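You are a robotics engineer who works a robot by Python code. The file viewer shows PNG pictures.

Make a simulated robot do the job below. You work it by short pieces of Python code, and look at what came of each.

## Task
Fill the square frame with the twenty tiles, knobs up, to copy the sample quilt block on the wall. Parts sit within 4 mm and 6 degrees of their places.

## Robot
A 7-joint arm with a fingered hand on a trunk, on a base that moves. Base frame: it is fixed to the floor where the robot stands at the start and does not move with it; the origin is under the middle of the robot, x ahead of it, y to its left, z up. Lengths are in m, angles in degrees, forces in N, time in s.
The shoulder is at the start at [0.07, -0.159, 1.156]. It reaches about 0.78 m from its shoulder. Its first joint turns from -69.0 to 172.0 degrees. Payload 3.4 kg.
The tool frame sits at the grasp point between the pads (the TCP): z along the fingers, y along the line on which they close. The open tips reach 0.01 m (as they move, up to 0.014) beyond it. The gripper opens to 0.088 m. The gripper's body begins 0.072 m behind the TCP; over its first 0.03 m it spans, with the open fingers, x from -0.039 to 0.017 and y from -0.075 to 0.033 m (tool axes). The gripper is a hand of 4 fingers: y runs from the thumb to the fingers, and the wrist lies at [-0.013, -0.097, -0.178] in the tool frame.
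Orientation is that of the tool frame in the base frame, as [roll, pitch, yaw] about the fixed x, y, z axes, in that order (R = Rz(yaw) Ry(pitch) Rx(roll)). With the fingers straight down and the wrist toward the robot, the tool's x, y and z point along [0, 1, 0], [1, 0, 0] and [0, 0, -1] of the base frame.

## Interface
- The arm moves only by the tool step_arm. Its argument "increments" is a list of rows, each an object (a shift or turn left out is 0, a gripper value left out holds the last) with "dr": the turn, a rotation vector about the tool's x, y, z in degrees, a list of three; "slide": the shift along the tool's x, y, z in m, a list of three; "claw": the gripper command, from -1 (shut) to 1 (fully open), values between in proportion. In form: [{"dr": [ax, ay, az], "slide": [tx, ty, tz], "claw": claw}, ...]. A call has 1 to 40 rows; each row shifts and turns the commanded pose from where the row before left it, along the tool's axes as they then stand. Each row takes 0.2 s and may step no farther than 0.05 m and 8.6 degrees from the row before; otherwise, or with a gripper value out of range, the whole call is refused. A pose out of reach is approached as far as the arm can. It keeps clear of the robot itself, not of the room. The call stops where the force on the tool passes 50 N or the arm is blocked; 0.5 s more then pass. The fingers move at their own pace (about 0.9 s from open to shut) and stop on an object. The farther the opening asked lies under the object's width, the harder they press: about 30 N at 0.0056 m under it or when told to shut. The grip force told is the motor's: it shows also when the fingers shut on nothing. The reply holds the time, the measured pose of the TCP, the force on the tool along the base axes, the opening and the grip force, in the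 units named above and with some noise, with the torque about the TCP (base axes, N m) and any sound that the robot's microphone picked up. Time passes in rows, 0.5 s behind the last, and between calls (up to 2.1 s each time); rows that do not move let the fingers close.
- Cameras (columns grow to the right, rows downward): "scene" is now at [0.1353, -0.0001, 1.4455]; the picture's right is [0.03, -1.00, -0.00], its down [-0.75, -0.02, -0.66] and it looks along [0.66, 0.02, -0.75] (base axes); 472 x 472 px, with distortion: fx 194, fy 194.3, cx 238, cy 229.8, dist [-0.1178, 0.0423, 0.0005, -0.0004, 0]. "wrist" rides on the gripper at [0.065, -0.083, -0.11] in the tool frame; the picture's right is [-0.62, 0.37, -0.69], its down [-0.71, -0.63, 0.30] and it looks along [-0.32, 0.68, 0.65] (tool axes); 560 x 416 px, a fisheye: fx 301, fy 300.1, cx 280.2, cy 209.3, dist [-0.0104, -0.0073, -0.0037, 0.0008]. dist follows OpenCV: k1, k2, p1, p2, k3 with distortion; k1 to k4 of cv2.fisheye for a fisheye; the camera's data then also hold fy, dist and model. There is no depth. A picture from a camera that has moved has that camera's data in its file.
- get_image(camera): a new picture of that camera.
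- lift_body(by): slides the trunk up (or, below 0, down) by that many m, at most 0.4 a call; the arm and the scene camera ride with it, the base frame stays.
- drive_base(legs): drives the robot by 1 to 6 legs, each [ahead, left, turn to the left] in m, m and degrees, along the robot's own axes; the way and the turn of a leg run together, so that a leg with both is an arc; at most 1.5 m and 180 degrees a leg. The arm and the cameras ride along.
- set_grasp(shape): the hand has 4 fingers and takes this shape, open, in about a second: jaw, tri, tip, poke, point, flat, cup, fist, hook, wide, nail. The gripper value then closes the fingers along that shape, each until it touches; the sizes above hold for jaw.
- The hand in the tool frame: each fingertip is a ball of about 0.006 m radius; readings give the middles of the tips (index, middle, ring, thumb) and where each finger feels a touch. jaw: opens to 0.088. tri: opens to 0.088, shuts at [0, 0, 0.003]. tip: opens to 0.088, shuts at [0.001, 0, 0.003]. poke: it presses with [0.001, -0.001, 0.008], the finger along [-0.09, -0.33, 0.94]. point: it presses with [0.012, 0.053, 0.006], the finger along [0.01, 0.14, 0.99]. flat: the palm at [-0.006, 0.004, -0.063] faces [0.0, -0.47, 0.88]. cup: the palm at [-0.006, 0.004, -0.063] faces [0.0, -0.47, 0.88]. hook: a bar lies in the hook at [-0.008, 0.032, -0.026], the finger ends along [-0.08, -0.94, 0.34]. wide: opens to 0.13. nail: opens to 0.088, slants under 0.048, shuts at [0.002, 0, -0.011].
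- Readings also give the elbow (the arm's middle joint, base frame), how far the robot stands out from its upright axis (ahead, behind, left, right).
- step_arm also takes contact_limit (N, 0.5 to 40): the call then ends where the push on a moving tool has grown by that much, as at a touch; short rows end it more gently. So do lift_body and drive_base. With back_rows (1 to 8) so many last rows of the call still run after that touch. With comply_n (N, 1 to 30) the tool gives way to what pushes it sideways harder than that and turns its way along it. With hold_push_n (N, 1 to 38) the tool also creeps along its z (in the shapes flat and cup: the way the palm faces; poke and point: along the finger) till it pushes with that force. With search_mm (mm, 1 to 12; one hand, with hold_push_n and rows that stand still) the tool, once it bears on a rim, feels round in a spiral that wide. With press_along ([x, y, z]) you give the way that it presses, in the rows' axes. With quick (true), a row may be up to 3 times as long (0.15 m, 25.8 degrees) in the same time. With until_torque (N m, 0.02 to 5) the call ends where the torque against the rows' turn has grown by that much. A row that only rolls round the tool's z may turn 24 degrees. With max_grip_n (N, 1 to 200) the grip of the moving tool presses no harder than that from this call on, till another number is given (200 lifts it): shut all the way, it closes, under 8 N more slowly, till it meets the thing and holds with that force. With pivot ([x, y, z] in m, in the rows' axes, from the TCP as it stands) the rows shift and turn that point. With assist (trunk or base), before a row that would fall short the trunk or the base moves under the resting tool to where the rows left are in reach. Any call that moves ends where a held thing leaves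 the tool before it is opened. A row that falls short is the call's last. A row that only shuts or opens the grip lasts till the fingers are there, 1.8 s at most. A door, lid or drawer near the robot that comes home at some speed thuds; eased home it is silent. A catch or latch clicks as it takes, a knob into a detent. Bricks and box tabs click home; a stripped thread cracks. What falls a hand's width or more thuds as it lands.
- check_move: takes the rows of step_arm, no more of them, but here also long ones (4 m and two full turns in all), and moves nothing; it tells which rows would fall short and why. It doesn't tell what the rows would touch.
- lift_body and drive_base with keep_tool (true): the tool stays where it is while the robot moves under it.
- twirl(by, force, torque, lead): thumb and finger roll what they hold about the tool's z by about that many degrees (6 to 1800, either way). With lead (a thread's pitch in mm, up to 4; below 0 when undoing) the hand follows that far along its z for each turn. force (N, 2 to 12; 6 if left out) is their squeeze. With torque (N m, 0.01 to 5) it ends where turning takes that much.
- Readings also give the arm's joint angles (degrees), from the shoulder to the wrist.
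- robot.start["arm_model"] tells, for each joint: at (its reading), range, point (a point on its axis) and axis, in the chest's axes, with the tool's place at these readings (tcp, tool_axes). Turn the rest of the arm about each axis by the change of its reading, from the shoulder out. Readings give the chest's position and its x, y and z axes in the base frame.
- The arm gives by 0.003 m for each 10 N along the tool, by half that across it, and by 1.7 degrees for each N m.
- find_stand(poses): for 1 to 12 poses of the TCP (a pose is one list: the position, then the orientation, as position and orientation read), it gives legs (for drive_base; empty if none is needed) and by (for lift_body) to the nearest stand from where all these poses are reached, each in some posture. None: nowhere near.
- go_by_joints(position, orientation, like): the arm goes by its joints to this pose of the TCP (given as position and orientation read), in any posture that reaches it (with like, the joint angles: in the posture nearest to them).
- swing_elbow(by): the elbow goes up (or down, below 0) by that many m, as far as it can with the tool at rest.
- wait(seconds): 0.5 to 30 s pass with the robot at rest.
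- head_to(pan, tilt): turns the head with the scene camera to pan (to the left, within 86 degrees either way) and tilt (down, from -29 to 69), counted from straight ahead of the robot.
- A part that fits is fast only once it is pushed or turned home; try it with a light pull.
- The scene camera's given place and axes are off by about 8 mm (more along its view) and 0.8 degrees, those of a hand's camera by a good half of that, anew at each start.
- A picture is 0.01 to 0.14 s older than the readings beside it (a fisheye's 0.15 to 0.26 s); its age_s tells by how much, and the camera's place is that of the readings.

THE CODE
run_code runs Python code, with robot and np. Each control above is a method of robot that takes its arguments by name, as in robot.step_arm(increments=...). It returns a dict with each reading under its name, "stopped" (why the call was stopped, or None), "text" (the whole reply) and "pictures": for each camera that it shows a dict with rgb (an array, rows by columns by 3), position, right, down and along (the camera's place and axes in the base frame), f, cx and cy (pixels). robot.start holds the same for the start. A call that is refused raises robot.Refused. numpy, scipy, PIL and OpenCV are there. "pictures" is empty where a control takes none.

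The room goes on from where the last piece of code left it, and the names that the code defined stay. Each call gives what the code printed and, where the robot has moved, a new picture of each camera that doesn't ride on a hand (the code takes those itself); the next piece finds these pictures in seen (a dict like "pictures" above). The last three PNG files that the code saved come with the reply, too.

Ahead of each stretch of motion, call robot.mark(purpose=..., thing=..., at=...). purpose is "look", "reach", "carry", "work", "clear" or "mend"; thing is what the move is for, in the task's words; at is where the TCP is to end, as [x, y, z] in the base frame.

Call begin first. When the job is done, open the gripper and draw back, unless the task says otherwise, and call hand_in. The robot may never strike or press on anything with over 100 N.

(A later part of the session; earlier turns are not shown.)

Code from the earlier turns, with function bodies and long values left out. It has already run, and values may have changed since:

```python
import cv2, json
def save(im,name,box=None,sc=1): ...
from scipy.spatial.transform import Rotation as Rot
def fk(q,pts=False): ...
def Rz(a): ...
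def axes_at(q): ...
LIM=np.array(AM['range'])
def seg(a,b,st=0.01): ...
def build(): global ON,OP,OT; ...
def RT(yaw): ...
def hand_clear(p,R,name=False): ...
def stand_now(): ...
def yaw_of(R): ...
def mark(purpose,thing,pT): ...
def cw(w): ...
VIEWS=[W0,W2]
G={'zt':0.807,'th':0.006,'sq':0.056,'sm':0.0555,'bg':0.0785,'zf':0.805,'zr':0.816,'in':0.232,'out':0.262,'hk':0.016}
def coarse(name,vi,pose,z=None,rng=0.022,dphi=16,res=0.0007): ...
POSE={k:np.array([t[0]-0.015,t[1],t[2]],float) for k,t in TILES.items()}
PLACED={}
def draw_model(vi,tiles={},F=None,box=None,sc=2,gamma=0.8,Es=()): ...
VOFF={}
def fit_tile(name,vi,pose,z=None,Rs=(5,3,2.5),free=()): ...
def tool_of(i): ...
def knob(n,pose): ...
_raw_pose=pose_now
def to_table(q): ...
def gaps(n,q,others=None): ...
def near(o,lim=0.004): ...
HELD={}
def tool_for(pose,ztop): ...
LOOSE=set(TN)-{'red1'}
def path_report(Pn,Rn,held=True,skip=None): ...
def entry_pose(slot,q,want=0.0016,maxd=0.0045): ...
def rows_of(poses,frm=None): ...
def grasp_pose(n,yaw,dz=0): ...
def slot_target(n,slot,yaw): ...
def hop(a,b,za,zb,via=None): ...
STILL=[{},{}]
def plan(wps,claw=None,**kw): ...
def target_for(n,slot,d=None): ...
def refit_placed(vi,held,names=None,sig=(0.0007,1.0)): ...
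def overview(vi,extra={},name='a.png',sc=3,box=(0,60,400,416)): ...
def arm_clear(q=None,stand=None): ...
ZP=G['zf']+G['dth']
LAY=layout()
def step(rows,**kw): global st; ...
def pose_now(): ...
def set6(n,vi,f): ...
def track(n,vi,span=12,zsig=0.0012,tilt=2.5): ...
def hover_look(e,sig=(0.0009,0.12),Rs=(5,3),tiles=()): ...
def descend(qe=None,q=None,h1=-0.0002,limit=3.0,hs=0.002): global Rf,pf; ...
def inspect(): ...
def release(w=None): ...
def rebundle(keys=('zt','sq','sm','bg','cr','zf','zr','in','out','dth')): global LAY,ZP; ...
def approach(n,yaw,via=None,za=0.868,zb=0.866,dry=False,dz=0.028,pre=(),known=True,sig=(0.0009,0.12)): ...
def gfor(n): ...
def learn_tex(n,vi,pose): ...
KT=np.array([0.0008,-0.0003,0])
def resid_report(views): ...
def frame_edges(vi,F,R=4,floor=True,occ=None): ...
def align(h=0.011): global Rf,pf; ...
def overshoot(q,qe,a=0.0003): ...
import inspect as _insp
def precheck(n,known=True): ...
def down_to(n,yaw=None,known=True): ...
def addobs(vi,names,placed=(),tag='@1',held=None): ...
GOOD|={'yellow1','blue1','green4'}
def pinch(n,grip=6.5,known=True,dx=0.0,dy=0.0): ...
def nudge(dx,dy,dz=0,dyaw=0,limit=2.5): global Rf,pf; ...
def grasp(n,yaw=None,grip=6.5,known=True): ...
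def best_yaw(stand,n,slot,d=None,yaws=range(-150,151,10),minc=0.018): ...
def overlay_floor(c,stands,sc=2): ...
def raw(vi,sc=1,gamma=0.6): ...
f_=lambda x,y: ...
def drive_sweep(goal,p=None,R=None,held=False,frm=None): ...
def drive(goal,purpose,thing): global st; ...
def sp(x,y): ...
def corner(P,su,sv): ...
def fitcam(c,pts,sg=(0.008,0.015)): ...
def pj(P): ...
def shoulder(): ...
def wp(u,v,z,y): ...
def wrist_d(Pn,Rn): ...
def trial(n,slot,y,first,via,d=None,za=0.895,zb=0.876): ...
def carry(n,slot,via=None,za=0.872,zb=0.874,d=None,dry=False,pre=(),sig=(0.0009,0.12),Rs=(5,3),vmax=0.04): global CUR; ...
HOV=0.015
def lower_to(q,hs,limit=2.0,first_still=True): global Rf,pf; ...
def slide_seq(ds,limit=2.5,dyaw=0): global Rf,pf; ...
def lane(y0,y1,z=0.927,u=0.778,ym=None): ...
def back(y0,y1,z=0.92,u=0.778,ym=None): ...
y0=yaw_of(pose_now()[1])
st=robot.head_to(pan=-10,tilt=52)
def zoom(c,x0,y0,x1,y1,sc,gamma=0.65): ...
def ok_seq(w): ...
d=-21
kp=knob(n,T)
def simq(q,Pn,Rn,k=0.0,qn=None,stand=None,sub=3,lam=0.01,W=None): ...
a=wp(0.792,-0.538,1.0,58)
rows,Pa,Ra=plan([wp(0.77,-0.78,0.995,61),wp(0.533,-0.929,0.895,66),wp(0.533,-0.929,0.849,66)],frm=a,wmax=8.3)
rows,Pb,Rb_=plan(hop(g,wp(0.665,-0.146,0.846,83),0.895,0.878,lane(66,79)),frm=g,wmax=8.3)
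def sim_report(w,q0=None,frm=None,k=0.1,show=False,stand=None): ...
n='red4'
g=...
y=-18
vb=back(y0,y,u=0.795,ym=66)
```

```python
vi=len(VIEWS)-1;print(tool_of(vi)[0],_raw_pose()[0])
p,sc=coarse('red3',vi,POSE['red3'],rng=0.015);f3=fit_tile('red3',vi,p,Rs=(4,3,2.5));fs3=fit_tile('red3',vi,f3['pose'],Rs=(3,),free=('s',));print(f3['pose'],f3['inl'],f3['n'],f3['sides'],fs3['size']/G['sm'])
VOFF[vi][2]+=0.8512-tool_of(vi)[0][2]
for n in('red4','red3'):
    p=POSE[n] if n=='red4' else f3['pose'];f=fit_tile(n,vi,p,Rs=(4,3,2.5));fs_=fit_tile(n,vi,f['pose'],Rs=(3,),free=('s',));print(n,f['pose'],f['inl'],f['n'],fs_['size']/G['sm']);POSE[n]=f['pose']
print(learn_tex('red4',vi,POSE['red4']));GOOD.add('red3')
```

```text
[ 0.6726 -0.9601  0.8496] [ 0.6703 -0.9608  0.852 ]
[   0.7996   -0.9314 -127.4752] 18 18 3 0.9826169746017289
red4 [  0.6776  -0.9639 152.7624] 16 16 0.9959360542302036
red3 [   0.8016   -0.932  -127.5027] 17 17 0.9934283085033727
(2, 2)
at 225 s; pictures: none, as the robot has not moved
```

```python
ok=grasp('red4');print(ok,arm_clear())
def carry_opts(n,slot,opts,za=0.895,zb=0.878,d=None):
    q=target_for(n,slot,d);qe=entry_pose(slot,q);e=tool_for(to_table(qe),ZP+HOV);lo=tool_for(to_table(q),ZP-0.002);print('yaws',yaw_of(pose_now()[1]),yaw_of(e[1]))
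    for nm,via in opts:
        w=hop(pose_now(),e,za,zb,via);rows,Pn,Rn=plan(w,wmax=8.3);r1=rows+rows_of([lo],frm=e);er=robot.check_move(increments=r1[:40]).get('would fall short')
        q2,r=sim_report(w);print(nm,q2.round(),r,'tile',min(path_report(Pn,Rn,True)[0][3:-3]),er and er[:80])
if ok:
    y=yaw_of(pose_now()[1])
    mk=lambda u_,z_,ym:[(u_-0.05,-0.87,z_,y+(ym-y)*0.3),(u_,-0.74,z_,y+(ym-y)*0.6),(u_,-0.52,z_,ym),(u_-0.03,-0.36,z_-0.01,ym)]
    carry_opts('red4','red_T',[(a,mk(*a)) for a in ((0.80,0.93,-70),(0.815,0.935,-55),(0.825,0.945,-45),(0.82,0.99,-60),(0.79,0.925,-85))])
```

```text
t 226.2 p [ 0.6758 -0.9605  0.8233] yaw -18.10 z [ 0.004 -0.005 -1.   ] F [-0.5, -0.5, -0.7] w 0.026 g 0.0 q [147.4, 83.3, -112.0, 87.9, -59.1, 69.5, 58.7]  
    {'mean force': [-0.12, 0.31, -0.16], "joints allow a turn about the tool's z of": [190.0, -80.0]}
view 91 vs prior [1.5 1.7 1.1] [ 0.05 -0.1   0.1 ] nF [0, 0, 0] nT 20 mad 0.05
pre-pinch knob in tool [-4.1 -1.7  4.8] by the earlier fit [-3.5 -1.8  4.4] dz -0.4 tilt [0. 0.] sd [0.6 0.  0. ] edges 16/16 flowers 1 rms 0.23
t 228.4 p [ 0.674  -0.9618  0.8226] yaw -18.10 z [ 0.003 -0.007 -1.   ] F [-0.2, -0.5, -0.6] w 0.0076 g 6.6 q [147.2, 83.6, -112.1, 87.7, -59.0, 69.8, 58.8]  
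    {'mean force': [-0.13, -0.02, 0.01], 'touch': [[0.0008, 0.0041, 0.0041], None, None, [-0.0002, -0.0077, 0.002]], "joints allow a turn about the tool's z of": [190.0, -80.0]}
view 92 vs prior [ 0.   0.5 -0.1] [0.02 0.01 0.02] nF [0, 0, 0] nT 19 mad 0.07
tile moved [-0.1 -0.6  4.4] knob in tool [-2.2 -1.2  4.8] dz -0.9 tilt [0.9 1.6] sd [0.6 0.8 0.9] edges 14/14 flowers 1 rms 0.07 tips [[1.6, 7.3, 4.0], [-0.1, -12.1, 2.0]]
True ('elbow', array([ 0.675, -0.72 ,  1.163]), 'fore 0.126 rodsR', 'upper 0.172')
yaws -18.040709393153374 -40.84053297127127
(0.8, 0.93, -70) [111. -23.  16.  66. -42. -72. 143.] rows 29 minq2 -23 armclear 0.120 elbowz 1.17 hand 0.027 wrist 0.279 tile 28 None
(0.815, 0.935, -55) [111. -23.  16.  66. -42. -72. 143.] rows 29 minq2 -23 armclear 0.125 elbowz 1.17 hand 0.027 wrist 0.280 tile 29 None
(0.825, 0.945, -45) [111. -23.  16.  66. -42. -72. 143.] rows 30 minq2 -23 armclear 0.129 elbowz 1.17 hand 0.027 wrist 0.280 tile 30 None
(0.82, 0.99, -60) [  29.  -23. -147.  110.  -91.  115.  172.] rows 30 minq2 -23 armclear 0.015 elbowz 0.93 hand 0.027 wrist 0.287 tile 33 None
(0.79, 0.925, -85) [111. -23.  16.  66. -42. -72. 143.] rows 28 minq2 -23 armclear 0.115 elbowz 1.17 hand 0.027 wrist 0.284 tile 27 None
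at 228 s; pictures: scene, b.png
```

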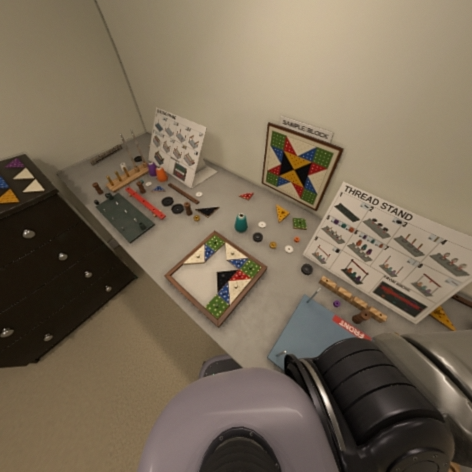

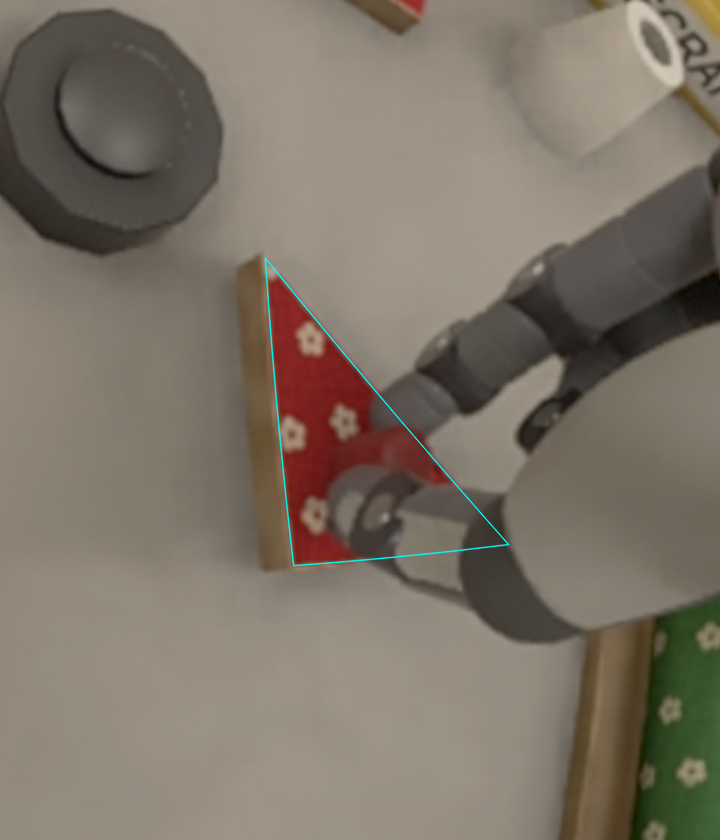

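```python
ims=[]
for v in [46,73,92,45,65,91]:
    im=np.ascontiguousarray(draw_model(v,{},None,(225,235,300,305),7,0.5))
    for x in range(0,525,70): cv2.line(im,(x,0),(x,490),(255,255,0),1)
    for y_ in range(0,490,70): cv2.line(im,(0,y_),(525,y_),(255,255,0),1)
    cv2.putText(im,str(v),(5,25),0,0.8,(0,255,255),2);ims.append(im)
save(np.vstack([np.hstack(ims[:3]),np.hstack(ims[3:])]),'a.png')
```

```text
at 228 s; pictures: a.png
```

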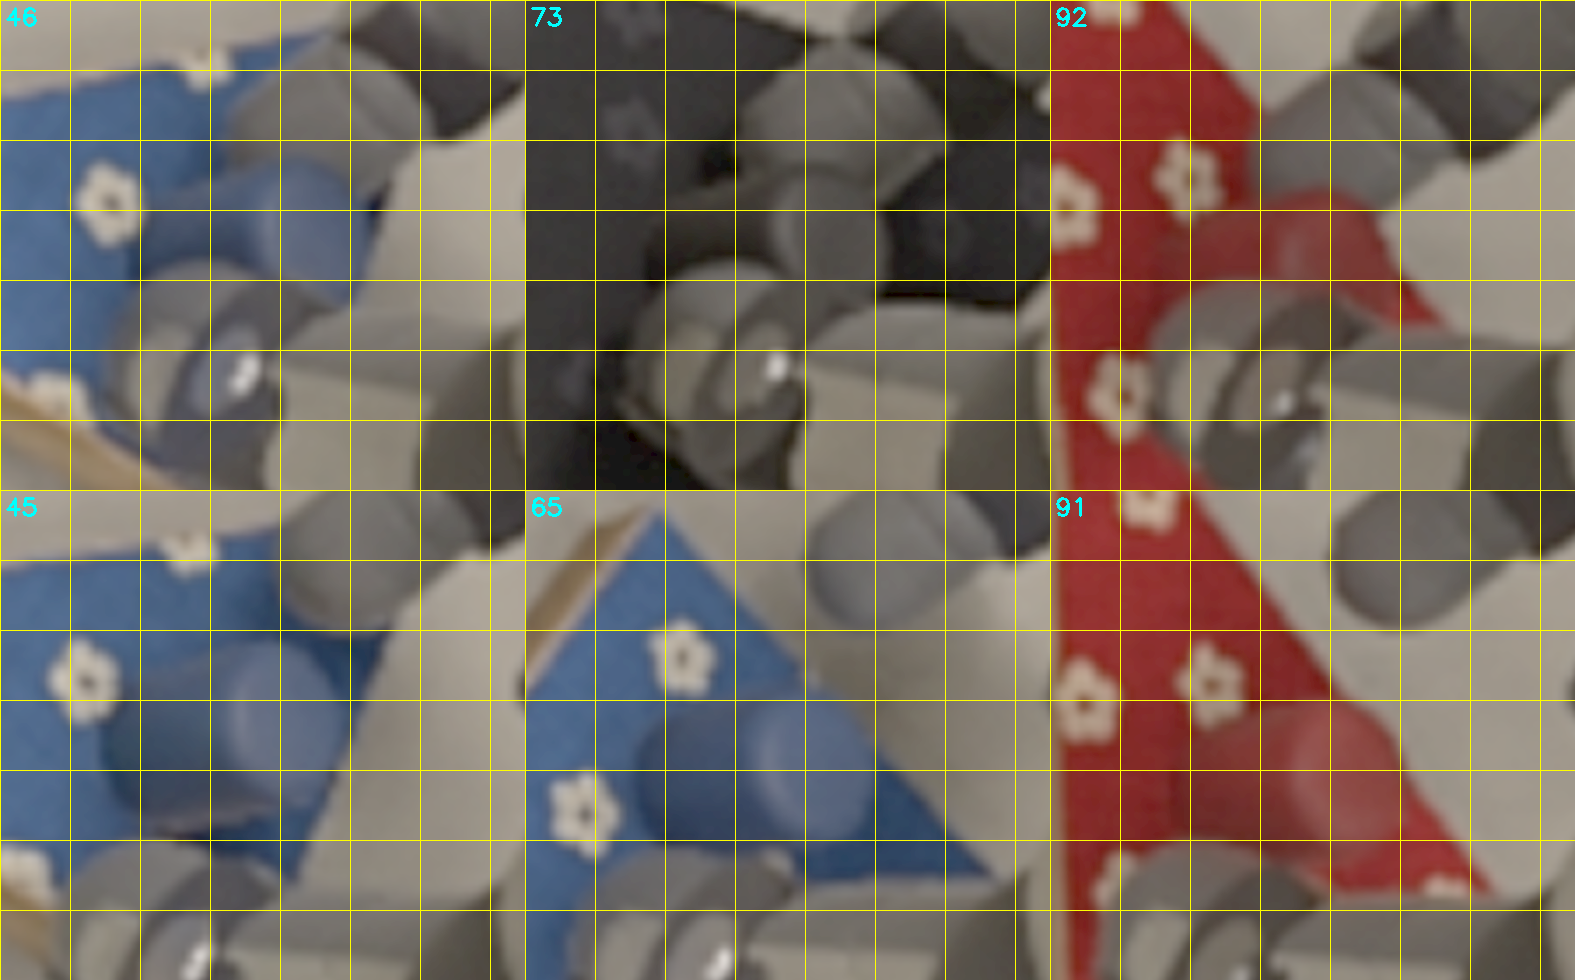

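```python
n='red4';HELD.clear();LOOSE.add(n);mark('mend','red tile',pose_now()[0]-[0,0,0.002])
step([{'claw':cw(0.021)},{'slide':[-0.0004,0,0.0012]},{'slide':[-0.0003,0,0.0012]}]+STILL)
k,k0,f=precheck(n)
```

```text
t 230.4 p [ 0.6736 -0.9643  0.8204] yaw -18.10 z [ 0.003 -0.007 -1.   ] F [0.4, -0.6, 0.1] w 0.0212 g 0.0 q [147.2, 84.3, -112.0, 86.9, -58.8, 69.6, 58.9]  
    {'mean force': [-0.06, -0.1, -0.16], "joints allow a turn about the tool's z of": [190.0, -80.0]}
view 93 vs prior [-0.2 -0.2 -0.1] [-0.    0.01 -0.01] nF [0, 0, 0] nT 18 mad 0.04
pre-pinch knob in tool [-1.  -1.1  2. ] by the earlier fit [-0.9 -0.7  1.8] dz -0.2 tilt [0. 0.] sd [0.5 0.  0. ] edges 15/16 flowers 1 rms 0.05
at 230 s; pictures: scene, b.png
```

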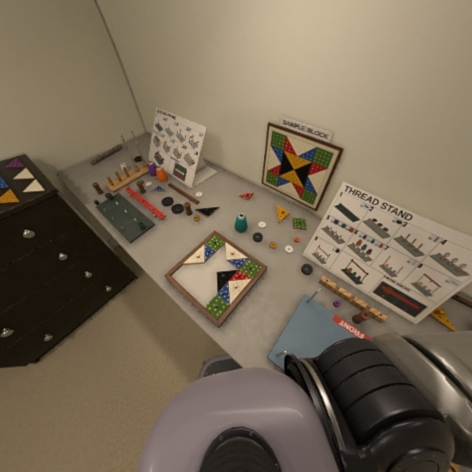

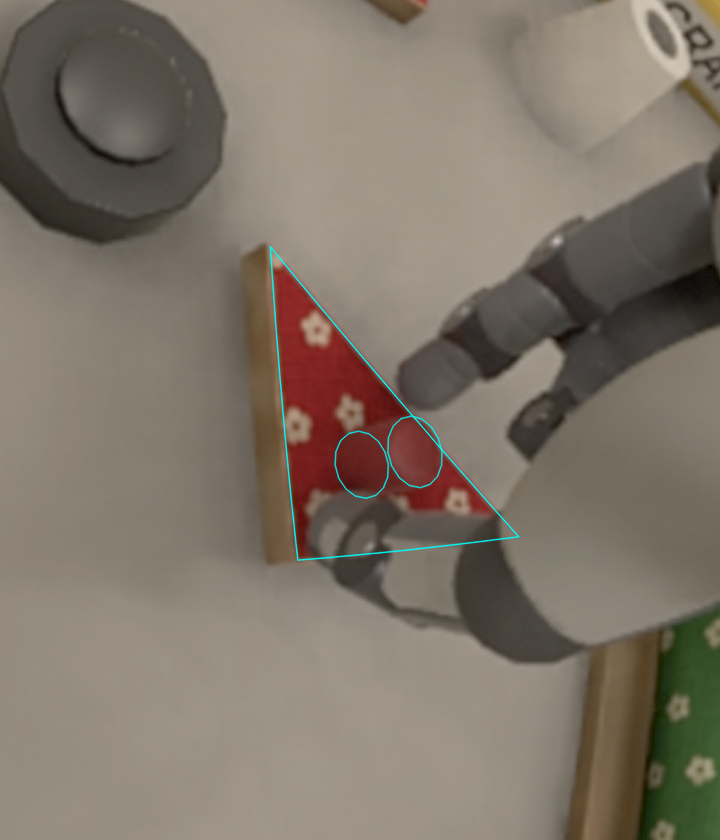

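```python
ok=pinch('red4');print(ok)
HG=0.0122
def grasp(n,yaw=None,grip=6.5,known=True):
    k,k0,f=down_to(n,yaw,known);kx=0.6*k[0]+0.4*k0[0]-KT[0];kz=0.6*k[2]+0.4*k0[2]-0.0023
    if abs(k[0]-k0[0])>0.0014 or abs(kx)>0.003 or abs(k[1])>0.0035 or abs(kz)>0.0035: print('CHECK FIRST');return False
    return pinch(n,grip,known,dx=kx if kx>0.0006 else (kx+0.0003 if kx<-0.001 else 0),dz=kz if kz>0.0009 else 0)
src=_insp.getsource(pinch).replace('dy=0.0):','dy=0.0,dz=0.0):').replace('float(dy),0]},{}] if (dx or dy)','float(dy),float(dz)]},{}] if (dx or dy or dz)');exec(src,globals())
def simq(q,Pn,Rn,k=0.0,qn=None,stand=None,lam=0.01,q2min=-12):
    s=stand_now() if stand is None else stand;Rb=Rz(s[2]);o=np.array([s[0],s[1],s[3]]);q=np.array(q,float);out=[];mid=LIM.mean(1) if qn is None else np.array(qn,float);L=LIM.copy().astype(float);L[1,0]=min(q2min,q[1])
    for p,R in zip(Pn,Rn):
        pb,Rt=Rb.T@(p-o),Rb.T@R
        for it in range(16):
            pc,Rc,P=fk(q,True);A=axes_at(q);J=np.vstack([np.cross(A,pc-P).T,A.T*0.3]);e=np.r_[pb-pc,Rot.from_matrix(Rt@Rc.T).as_rotvec()*0.3]
            w=np.ones(7)
            for _ in range(2):
                Jw=J*w;Ji=Jw.T@np.linalg.inv(Jw@Jw.T+lam**2*np.eye(6));dq=Ji@e
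                if it<1: dq=dq+w*((np.eye(7)-Ji@Jw)@np.radians(mid-q))*k
                room=np.where(dq>0,L[:,1]-q,q-L[:,0]);w=np.clip(room/12,0.0,1)
                if w.min()>=1: break
                dq0=dq
            dq=dq*np.where(w<1,w,1) if w.min()<1 else dq
            m=np.abs(dq).max();dq*=min(1,0.05/max(m,1e-9));q=np.clip(q+np.degrees(dq),L[:,0],L[:,1])
            if it>0 and np.linalg.norm(e)<2e-4: break
        out.append(q.copy())
    return np.array(out)
for k in(0.05,0.1,0.2): print(k,simq([153.5,10.5,-71.1,128.5,-102.1,59.3,43.6],Pa,Ra,k)[-1].round(),simq([121.5,106.2,-100.4,62,-94.1,105.1,-3.3],Pb,Rb_,k)[-1].round())
y=yaw_of(pose_now()[1])
carry_opts('red4','red_T',[(a,mk(*a)) for a in ((0.80,0.93,-70),(0.815,0.935,-55),(0.825,0.945,-45),(0.79,0.925,-85))])
```

```text
t 231.7 p [ 0.6736 -0.9643  0.8203] yaw -18.10 z [ 0.003 -0.007 -1.   ] F [0.7, 0.4, -0.1] w 0.0078 g 7.3 q [147.2, 84.3, -112.0, 87.0, -58.8, 69.6, 58.9]  
    {'mean force': [0.24, -0.03, 0.02], 'touch': [[0.0013, 0.0042, 0.0038], None, None, [-0.0005, -0.0081, 0.0024]], "joints allow a turn about the tool's z of": [190.0, -80.0]}
view 94 vs prior [0.2 0.3 0.1] [ 0.01 -0.    0.01] nF [0, 0, 0] nT 19 mad 0.05
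tile moved [-1.4  0.7  2.3] knob in tool [-0.8 -2.   1.3] dz 0.0 tilt [0.4 0.3] sd [0.6 0.8 0.9] edges 13/13 flowers 1 rms 0.05 tips [[0.5, 8.2, 3.8], [0.0, -12.1, 2.4]]
True
0.05 [112. 102. -93.  67. -97. 108.  -5.] [127. -10.   0. 110. -48.  27.  27.]
0.1 [110. 102. -90.  67. -97. 107.  -5.] [127.  -7.   2. 110. -46.  26.  23.]
0.2 [109. 102. -89.  67. -97. 107.  -5.] [127.  -6.   3. 110. -45.  24.  20.]
yaws -18.107008221664117 -43.26153060223293
(0.8, 0.93, -70) [105. -11.  33.  66. -62. -81. 151.] rows 29 minq2 -11 armclear 0.120 elbowz 1.17 hand 0.024 wrist 0.279 tile 31 None
(0.815, 0.935, -55) [105. -11.  33.  66. -62. -81. 151.] rows 29 minq2 -11 armclear 0.125 elbowz 1.17 hand 0.024 wrist 0.280 tile 32 None
(0.825, 0.945, -45) [105. -11.  33.  66. -62. -81. 151.] rows 30 minq2 -11 armclear 0.127 elbowz 1.17 hand 0.024 wrist 0.280 tile 33 None
(0.79, 0.925, -85) [105. -11.  33.  66. -62. -81. 151.] rows 29 minq2 -11 armclear 0.116 elbowz 1.17 hand 0.024 wrist 0.285 tile 30 None
at 232 s; pictures: scene, b.png
```

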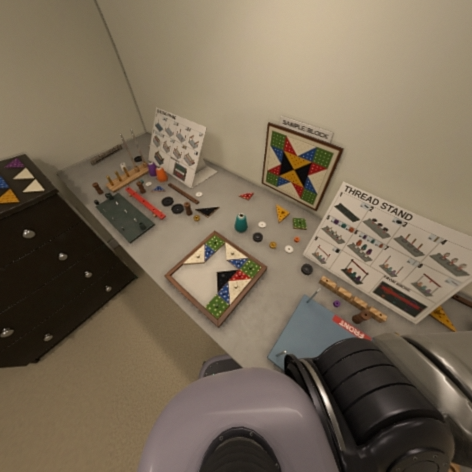

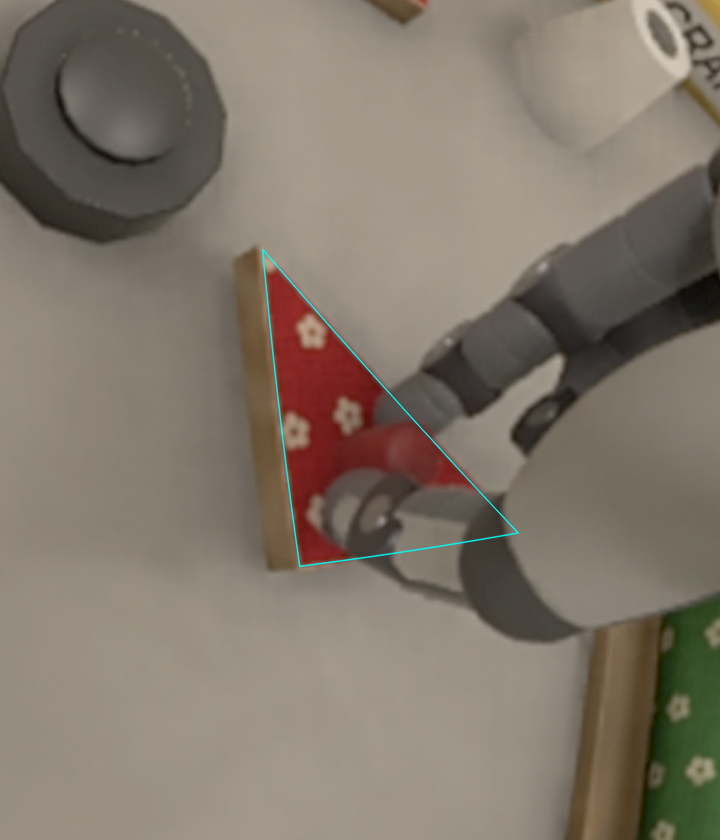

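```python
f=carry('red4','red_T',via=mk(0.815,0.935,-55),za=0.895,zb=0.878,sig=((.002,.002,.0015),(.15,.15,.3)),Rs=(7,5,3));print(arm_clear())
```

```text
target [  0.0769   0.0382 134.9373] {'wT': 0.7, 'blue_T': 3.3, 'green_TL': 1.5, 'blue_L': 1.84, 'cream_T': 0.14} entry [-2. -0.  0.] {'wT': 2.68, 'green_TL': 1.54, 'blue_L': 1.88, 'cream_T': 1.51}
t 238.7 p [ 0.6481 -0.1093  0.8478] yaw -43.00 z [-0.007 -0.013 -1.   ] F [0.1, 0.0, 0.3] w 0.007 g 7.0 q [109.3, -16.3, 25.1, 67.8, -52.1, -75.3, 148.8]  
    {'mean force': [0.04, -0.11, 0.05], 'touch': [[0.0011, 0.004, 0.0027], None, None, [0.0004, -0.0068, 0.0023]], "joints allow a turn about the tool's z of": [50.0, -290.0]}
view 95 vs prior [-0.6  1.1 -0.9] [-0.    0.2   0.06] nF [0, 0, 18] nT 117 mad 0.11
in hand: shift [ 1.2 -0.3  1. ] tilt change [2.4 2.5] dz -0.4 tilt [2.5 3. ] sd [0.9 0.7 1.5] edges 14/14 flowers 1 rms 0.09 height 13.3
refit {'green_TL': ([-0.2, -0.2, -0.0], 34, 34), 'cream_L': ([0.4, 0.5, -0.1], 22, 22), 'blue_L': ([0.1, -0.0, -0.1], 25, 25), 'black_R': ([0.0, -0.0, 0.1], 23, 23), 'cream_T': ([0.2, -0.0, 0.1], 9, 9)}
target [  0.0769   0.0381 135.033 ] {'wT': 0.7, 'blue_T': 3.19, 'green_TL': 1.36, 'blue_L': 1.86, 'cream_T': 0.23} entry [-2.  -0.2  0. ] {'wT': 2.68, 'green_TL': 1.53, 'blue_L': 2.03, 'cream_T': 1.51}
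('elbow', array([ 0.566, -0.274,  1.215]), 'fore 0.201 teal', 'upper 0.169')
at 239 s; pictures: scene, a.png
```

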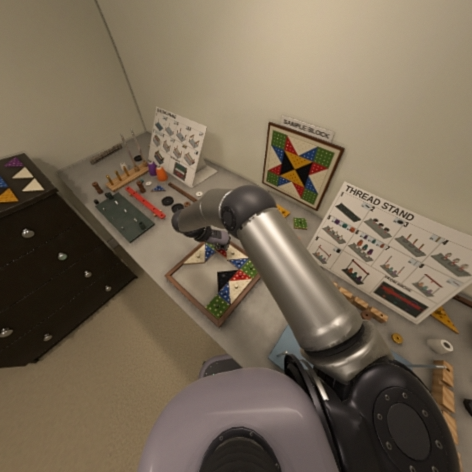

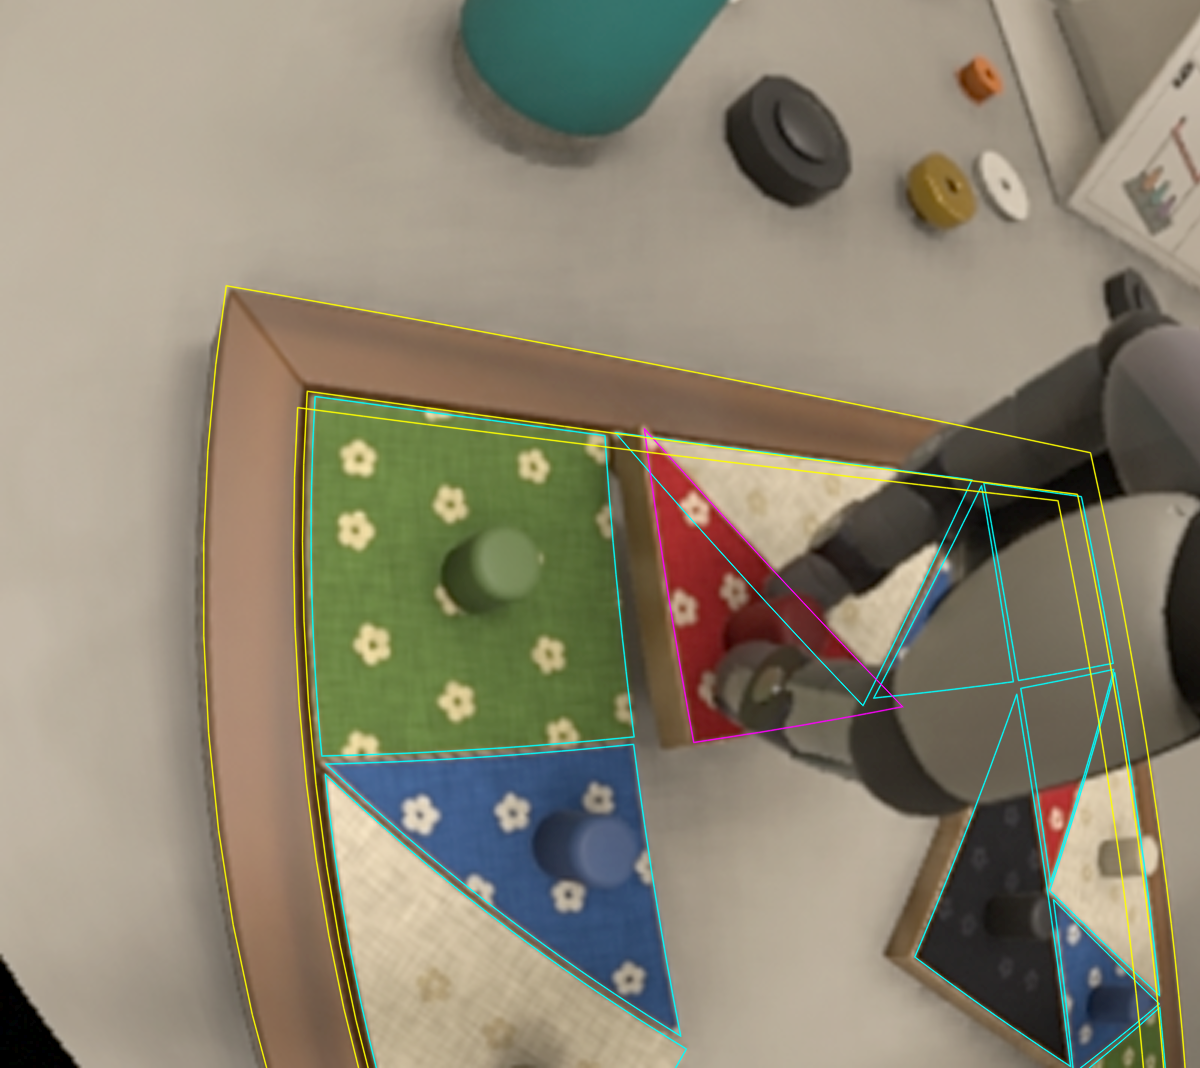

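```python
CUR['q']=CUR['q']+[0,0.0004,0];CUR['qe']=entry_pose('red_T',CUR['q'],want=0.0023);print((CUR['qe']-CUR['q'])*1000,near(gaps('red_T',CUR['qe'])))
f=descend(q=overshoot(CUR['q'],CUR['qe']))
```

```text
[-3.4775 -1.1812  0.    ] {'green_TL': 2.14, 'blue_L': 2.64, 'cream_T': 2.14}
t 241.2 p [ 0.6512 -0.109   0.8369] yaw -44.67 z [ 0.05  -0.059 -0.997] F [-0.9, 0.0, 0.6] w 0.007 g 6.5 q [102.8, -17.0, 26.1, 61.3, -56.8, -81.0, 150.9]  
    {'mean force': [-1.22, 0.46, 0.24], 'touch': [[0.0007, 0.0033, 0.0025], None, None, [0.0001, -0.0077, 0.0037]], "joints allow a turn about the tool's z of": [50.0, -260.0]}
view 96 vs prior [ 0.6 -1.6  1.6] [-0.1   0.02 -0.06] nF [0, 0, 18] nT 80 mad 0.05
in hand: shift [-0.2 -0.   0.2] tilt change [-0.5  1.3] dz -0.1 tilt [-0.7  1.1] sd [0.9 0.7 1.5] edges 14/14 flowers 1 rms 0.14 height 1.9
tool err [ 0.8 -2.1  2.2] corner heights [2.  2.7 1. ] ERR [ 0.74 -2.2  -0.06] {'wT': -0.06, 'blue_T': 1.43, 'green_TL': 3.19, 'blue_L': 3.64, 'cream_T': -1.6}
at 241 s; pictures: scene, b.png
```

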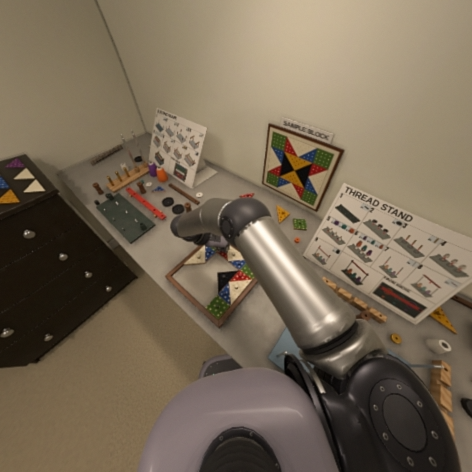

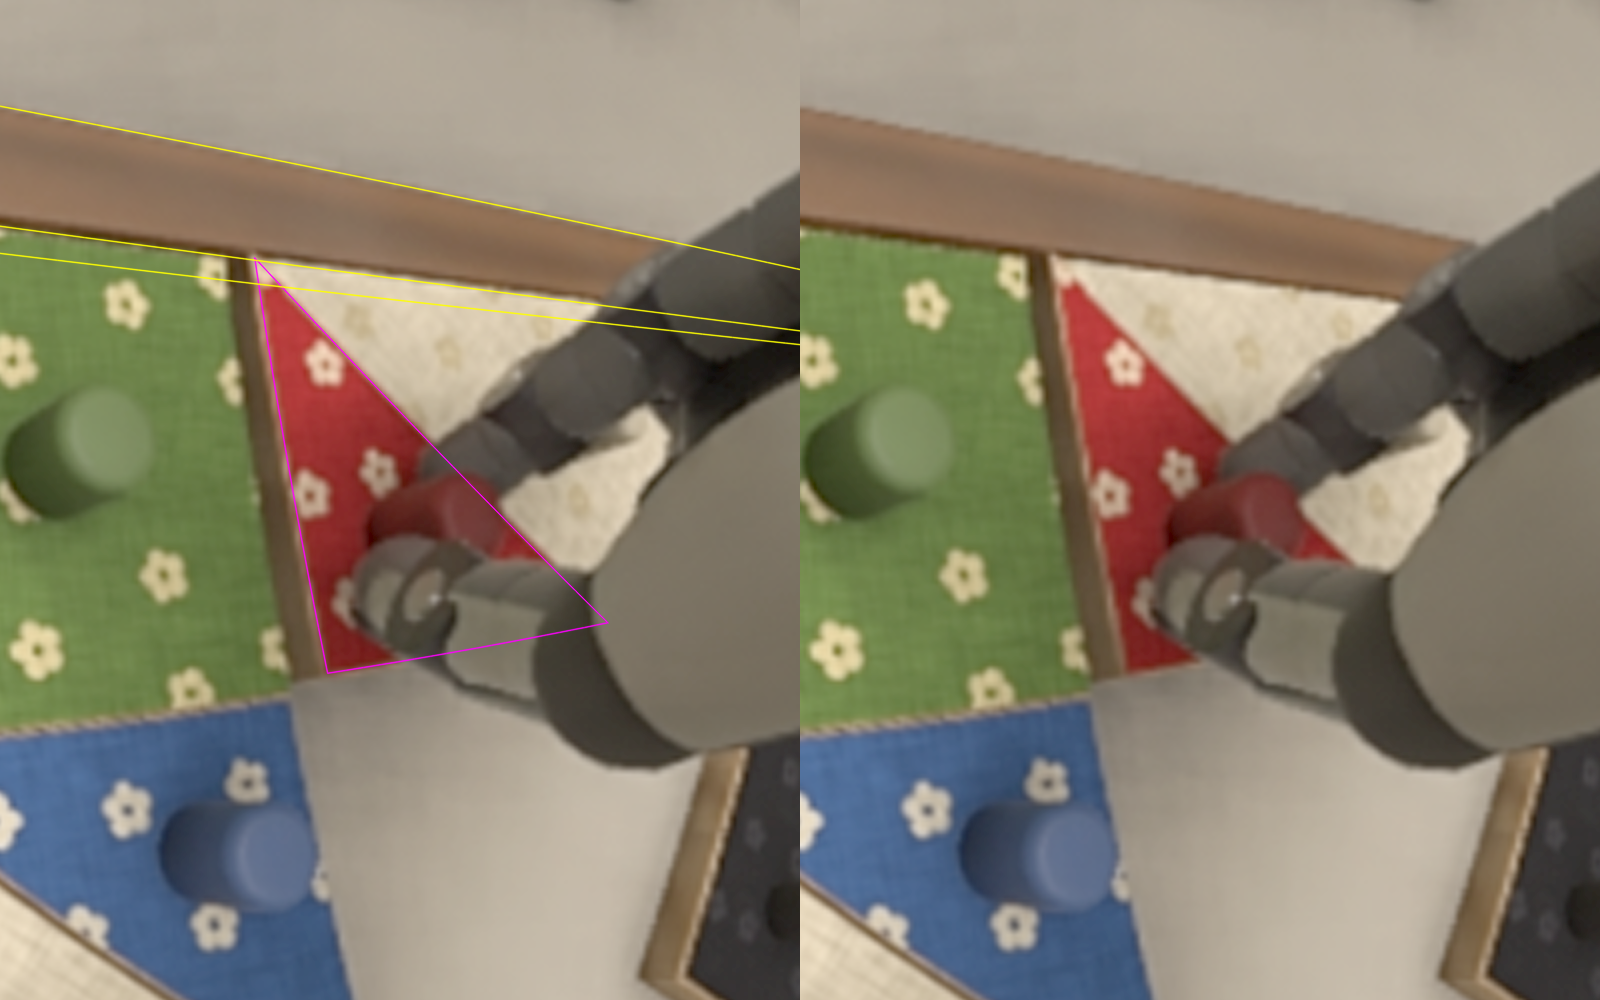

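```python
f=slide_seq([(-0.4,0.8,-0.3),(-0.5,1.5,-0.9),(-0.5,1.5,-2.0)])
```

```text
t 242.4 p [ 0.651  -0.108   0.8338] yaw -44.67 z [ 0.05  -0.059 -0.997] F [0.8, -1.0, 1.1] w 0.0071 g 6.1 q [102.2, -17.4, 26.0, 60.5, -56.8, -81.1, 150.8]  
    {'mean force': [0.06, 0.09, 0.44], 'touch': [[0.0008, 0.0042, 0.0029], None, None, [0.001, -0.0082, 0.0032]], "joints allow a turn about the tool's z of": [50.0, -260.0]}
view 97 vs prior [ 0.1 -0.3 -0.5] [-0.07  0.04  0.01] nF [0, 0, 18] nT 118 mad 0.05
in hand: shift [ 0.2 -0.1  1.2] tilt change [-0.7 -1.4] dz 0.1 tilt [-1.3 -0.3] sd [0.9 0.7 1.6] edges 14/14 flowers 1 rms 0.15 height -0.4
tool err [-0.  -0.3 -0.5] corner heights [-0.9  0.4 -0.6] ERR [ 0.62 -1.2   1.1 ] {'wT': 0.44, 'blue_T': 1.41, 'green_TL': 1.46, 'blue_L': 3.04, 'cream_T': -1.52}
at 242 s; pictures: scene, b.png
```

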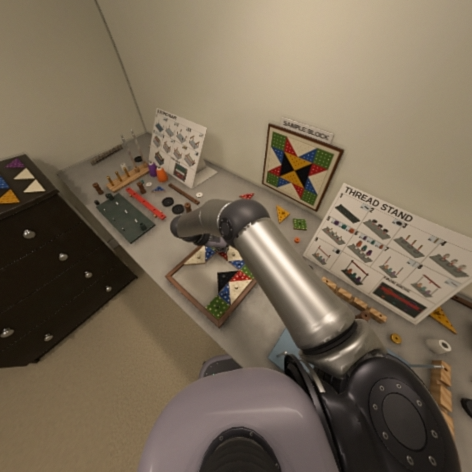

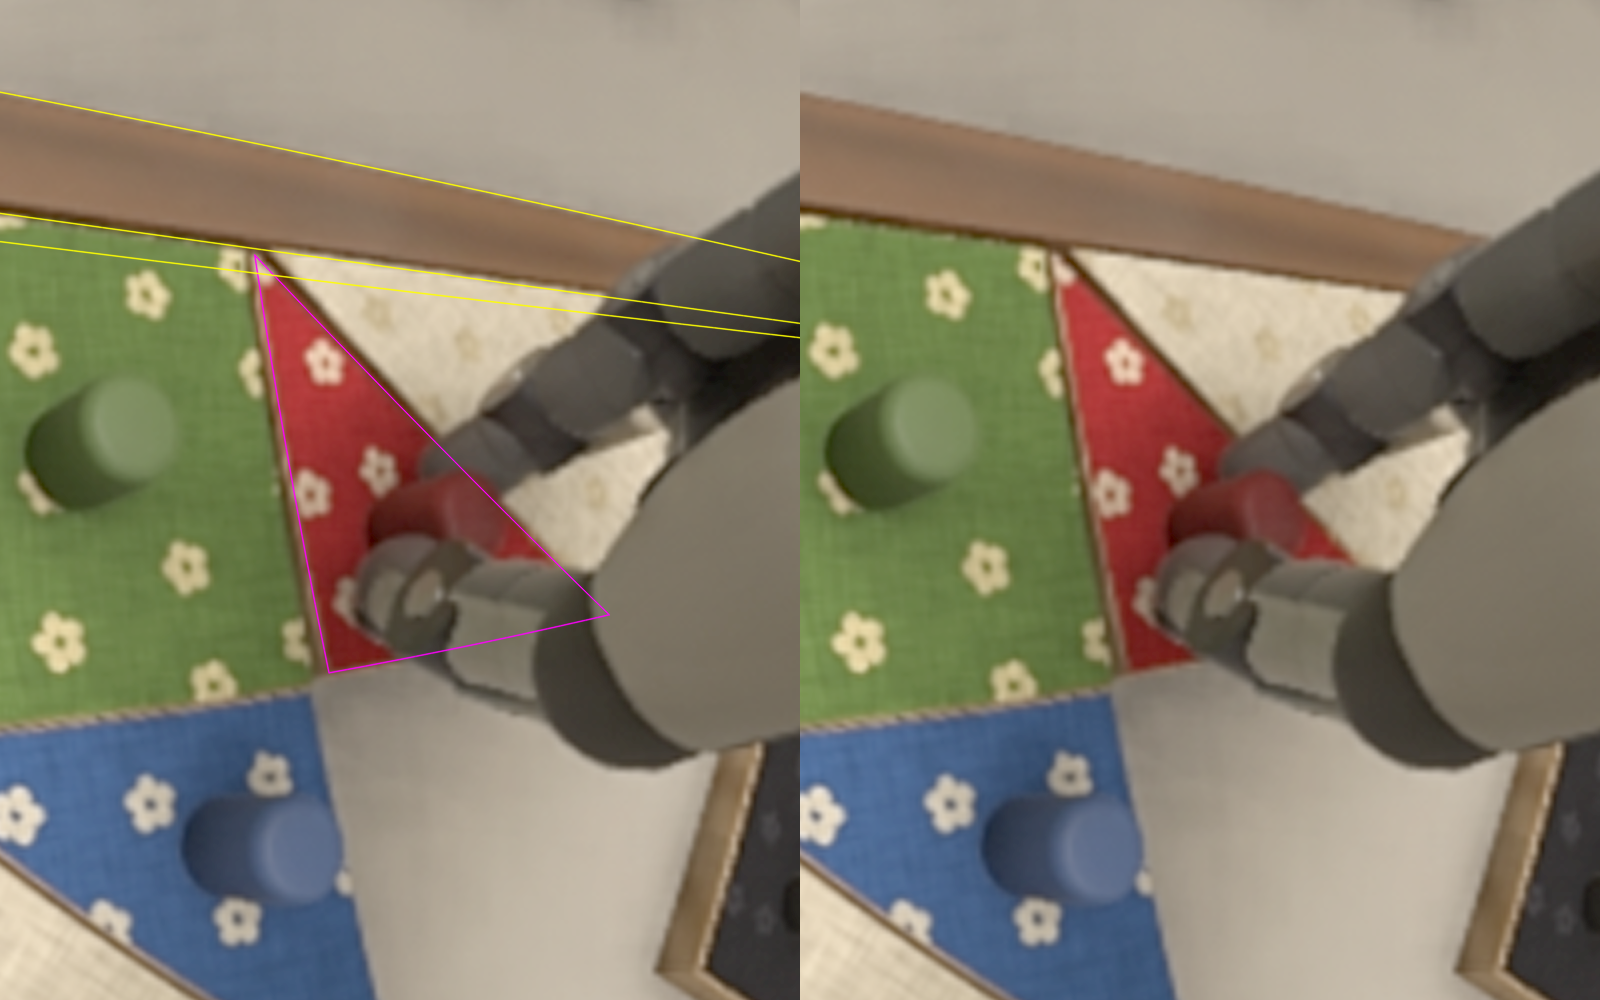

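```python
f=release()
vi=len(VIEWS)-1
PLACED['cream_T']=PLACED['cream_T']+[0,-0.0015,0]
for _ in range(2): print(refit_placed(vi,None,names=['cream_T','blue_T'],sig=(0.0015,1.0)))
print({k:v.round(4) for k,v in PLACED.items()});overview(vi,box=(60,100,400,416))
```

```text
t 244.1 p [ 0.6509 -0.1082  0.8343] yaw -44.67 z [ 0.05  -0.059 -0.997] F [0.1, -0.7, 1.3] w 0.0289 g 0.2 q [102.3, -17.3, 26.0, 60.6, -56.7, -81.1, 150.8]  
    {'mean force': [0.43, -0.4, 1.08], 'touch': [None, None, None, [0.0018, -0.0262, 0.0105]], "joints allow a turn about the tool's z of": [50.0, -260.0]}
view 98 vs prior [ 0.3 -0.1  0.1] [-0.05  0.15 -0.01] nF [0, 0, 16] nT 112 mad 0.12
released ERR [ 0.47 -0.44  0.79] 16 / 18 flat? dz 0.3 tilt [-0.7 -1.1] sd [1.5 0.8 1.7] edges 16/18 flowers 1 rms 0.13 {'wT': 0.49, 'blue_T': 2.26, 'green_TL': 0.89, 'blue_L': 2.17, 'cream_T': -0.67} refit {'green_TL': ([-0.2, -0.3, -0.8], 25, 25), 'cream_L': ([0.2, 0.1, 0.0], 18, 18), 'blue_L': ([-0.2, 0.2, -0.5], 23, 23), 'black_R': ([0.3, 0.1, -0.0], 21, 21), 'cream_T': ([0.1, -0.0, 0.0], 9, 9)}
{'cream_T': ([0.0, -0.6, -0.1], 17, 17)}
{'cream_T': ([-0.0, -0.0, -0.0], 17, 17)}
{'red_R': array([ 0.0386, -0.0777, 44.9136]), 'green_TR': array([ 0.0861, -0.0868, -0.3717]), 'green_BR': array([-0.0863, -0.0857, -0.0248]), 'cream_R': array([ 0.0005, -0.0955, 89.9426]), 'blue_R': array([ -0.0389,  -0.0774, 133.9942]), 'blue_T': array([   0.0773,   -0.0392, -136.5859]), 'green_TL': array([ 0.0857,  0.0857, -0.8141]), 'cream_L': array([  0.0007,   0.0952, -90.3475]), 'blue_L': array([  0.0389,   0.077 , -45.6176]), 'black_R': array([ 0.001 , -0.0395, 90.3102]), 'cream_T': array([   0.0959,   -0.0011, -180.0597]), 'red_T': array([  0.0774,   0.0381, 135.8241])}
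at 244 s; pictures: scene, a.png
```

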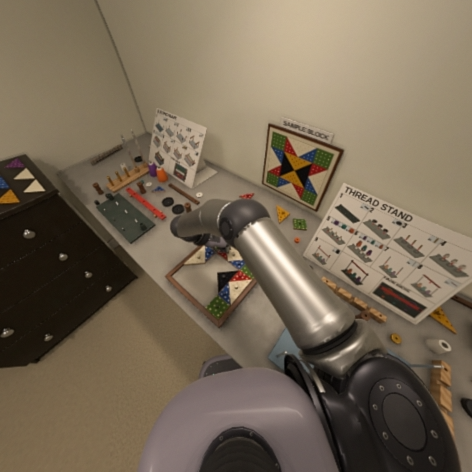

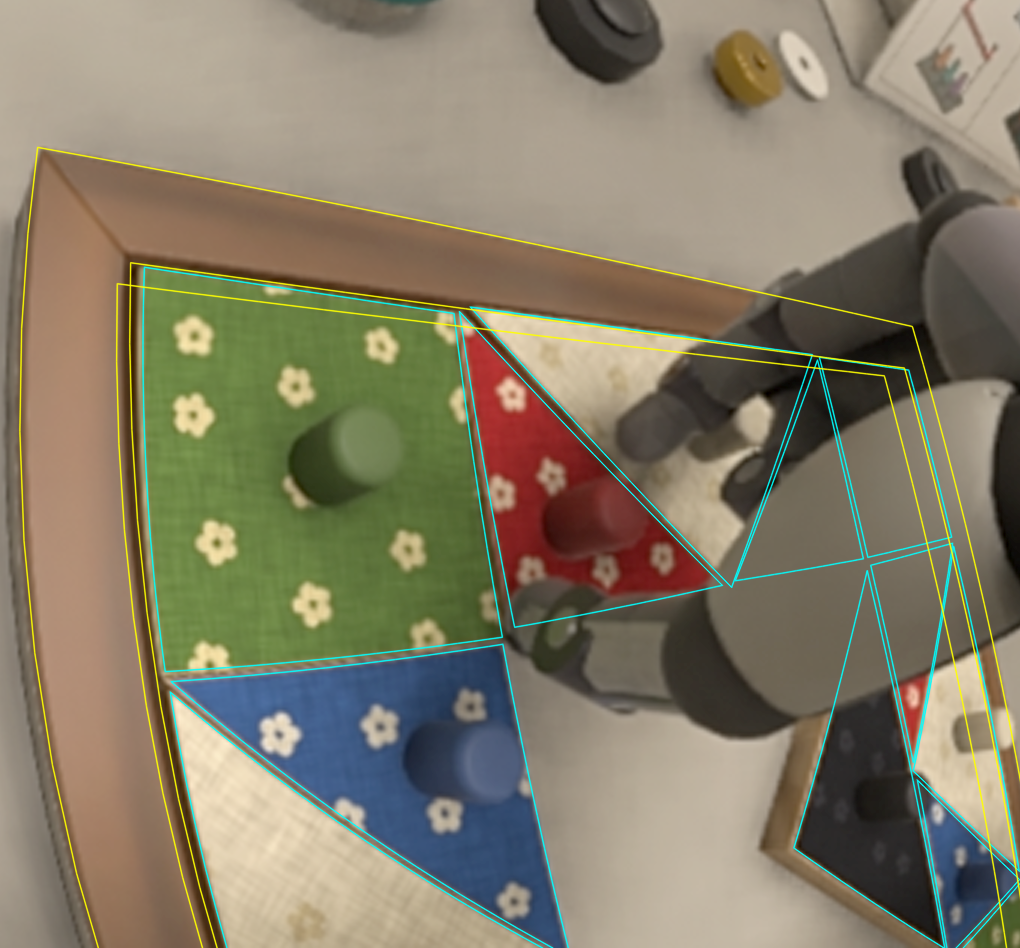

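```python
y0=yaw_of(pose_now()[1]);n='red3';slot='red_B';T=to_table(LAY[slot]);kp=knob(n,T);d=slot_target(n,slot,0)-3;print(d)
print([(y,float(hand_clear(*grasp_pose(n,y)).round(3))) for y in range(-15,61,15)])
for y in (10,22,35):
  g=grasp_pose(n,y)
  for nm,vb in (('neg',[(0.785,-0.36,0.92,-52),(0.815,-0.52,0.93,-52),(0.81,-0.74,0.93,-52+(y+52)*0.5)]),('pos',[(0.75,-0.33,0.915,30),(0.80,-0.47,0.925,60),(0.795,-0.74,0.925,45)])):
    first=hop(pose_now(),grasp_pose(n,y,0.028),0.875,0.905,vb)+[g];q1,r=sim_report(first);print(y,nm,q1.round(),r,ok_seq(first))
    ym=y+d*0.68;w2=hop(g,(np.r_[kp,0.835],RT(y+d)),0.905,0.878,[(0.79,-0.78,0.925,y+d*0.3),(0.785,-0.47,0.925,ym),(0.745,-0.34,0.912,y+d*0.8)])
    q2,r=sim_report(w2,q1,g);print('     ',q2.round(),r,ok_seq(first+w2))
```

```text
78.93485208246676
[(-15, 0.017), (0, 0.018), (15, 0.018), (30, 0.021), (45, 0.02), (60, 0.01)]
10 neg [ 94.  84. -57.  62. -71.  71.  62.] rows 28 minq2 -17 armclear 0.106 elbowz 1.14 hand 0.018 wrist 0.270 ok
      [126. -10.  24. 131.   1.  40. -22.] rows 28 minq2 -12 armclear 0.103 elbowz 1.13 hand 0.024 wrist 0.243 ok
10 pos [140.  85. -96.  62. -78.  67.  61.] rows 31 minq2 -17 armclear 0.109 elbowz 1.16 hand 0.018 wrist 0.255 ok
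      [126. -10.  24. 131.   1.  40. -23.] rows 28 minq2 -11 armclear 0.103 elbowz 1.16 hand 0.024 wrist 0.243 row 11 (J
22 neg [ 96.  90. -55.  52. -82.  74.  58.] rows 28 minq2 -17 armclear 0.112 elbowz 1.14 hand 0.019 wrist 0.268 ok
      [127. -10.  21. 129. -16.  35. -18.] rows 28 minq2 -12 armclear 0.105 elbowz 1.13 hand 0.025 wrist 0.257 row 11, J
22 pos [ 141.   90. -100.   52.  -82.   74.   58.] rows 31 minq2 -17 armclear 0.109 elbowz 1.14 hand 0.019 wrist 0.255 ok
      [127. -10.  21. 129. -16.  35. -18.] rows 28 minq2 -11 armclear 0.105 elbowz 1.14 hand 0.025 wrist 0.257 ok
35 neg [104.  98. -53.  38. -98.  77.  57.] rows 28 minq2 -17 armclear 0.107 elbowz 1.13 hand 0.022 wrist 0.267 ok
      [127.  -9.  18. 126. -38.  31. -11.] rows 28 minq2 -11 armclear 0.109 elbowz 1.13 hand 0.026 wrist 0.274 row 11, J
35 pos [ 144.   97. -107.   38.  -83.   82.   57.] rows 31 minq2 -17 armclear 0.106 elbowz 1.11 hand 0.022 wrist 0.255 ok
      [127.  -9.  18. 126. -37.  31. -11.] rows 28 minq2 -11 armclear 0.109 elbowz 1.12 hand 0.026 wrist 0.274 ok
at 244 s; pictures: scene
```

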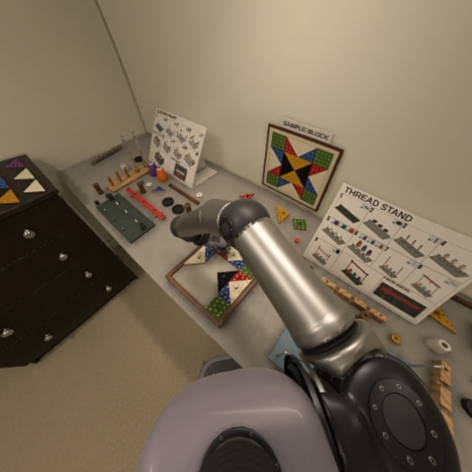

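```python
y=28;g=grasp_pose(n,y)
vb=[(0.785,-0.36,0.92,-52),(0.818,-0.52,0.93,-48),(0.81,-0.74,0.93,-10)]
first=hop(pose_now(),grasp_pose(n,y,0.028),0.875,0.905,vb)+[g];q1,r=sim_report(first);print(q1.round(),r,ok_seq(first))
def viaB(y,d): return [(0.79,-0.78,0.925,y+d*0.3),(0.785,-0.47,0.925,y+d*0.62),(0.745,-0.31,0.91,y+d*0.76),(0.635,-0.195,0.885,y+d*0.9)]
w2=hop(g,(np.r_[kp,0.835],RT(y+d)),0.905,0.878,viaB(y,d));q2,r=sim_report(w2,q1,g);print(q2.round(),r,ok_seq(first+w2))
approach(n,y,via=vb,za=0.875,zb=0.905,dry=True)
```

```text
[100.  93. -54.  46. -88.  75.  57.] rows 28 minq2 -17 armclear 0.109 elbowz 1.14 hand 0.020 wrist 0.267 ok
[127. -10.  19. 128. -26.  33. -15.] rows 29 minq2 -11 armclear 0.118 elbowz 1.14 hand 0.026 wrist 0.286 row 11, J
([15, 10, 20, 35, 40, 57, 67, 76, 89, 90, 81, 74, 69, 63, 59, 58, 58, 59, 60, 62, 62, 64, 61, 63, 80, 58, 44, 43], np.float64(9.6))
rows 27 clear (np.float64(0.034), np.str_('spools'), 12) short None
at 244 s; pictures: scene
```

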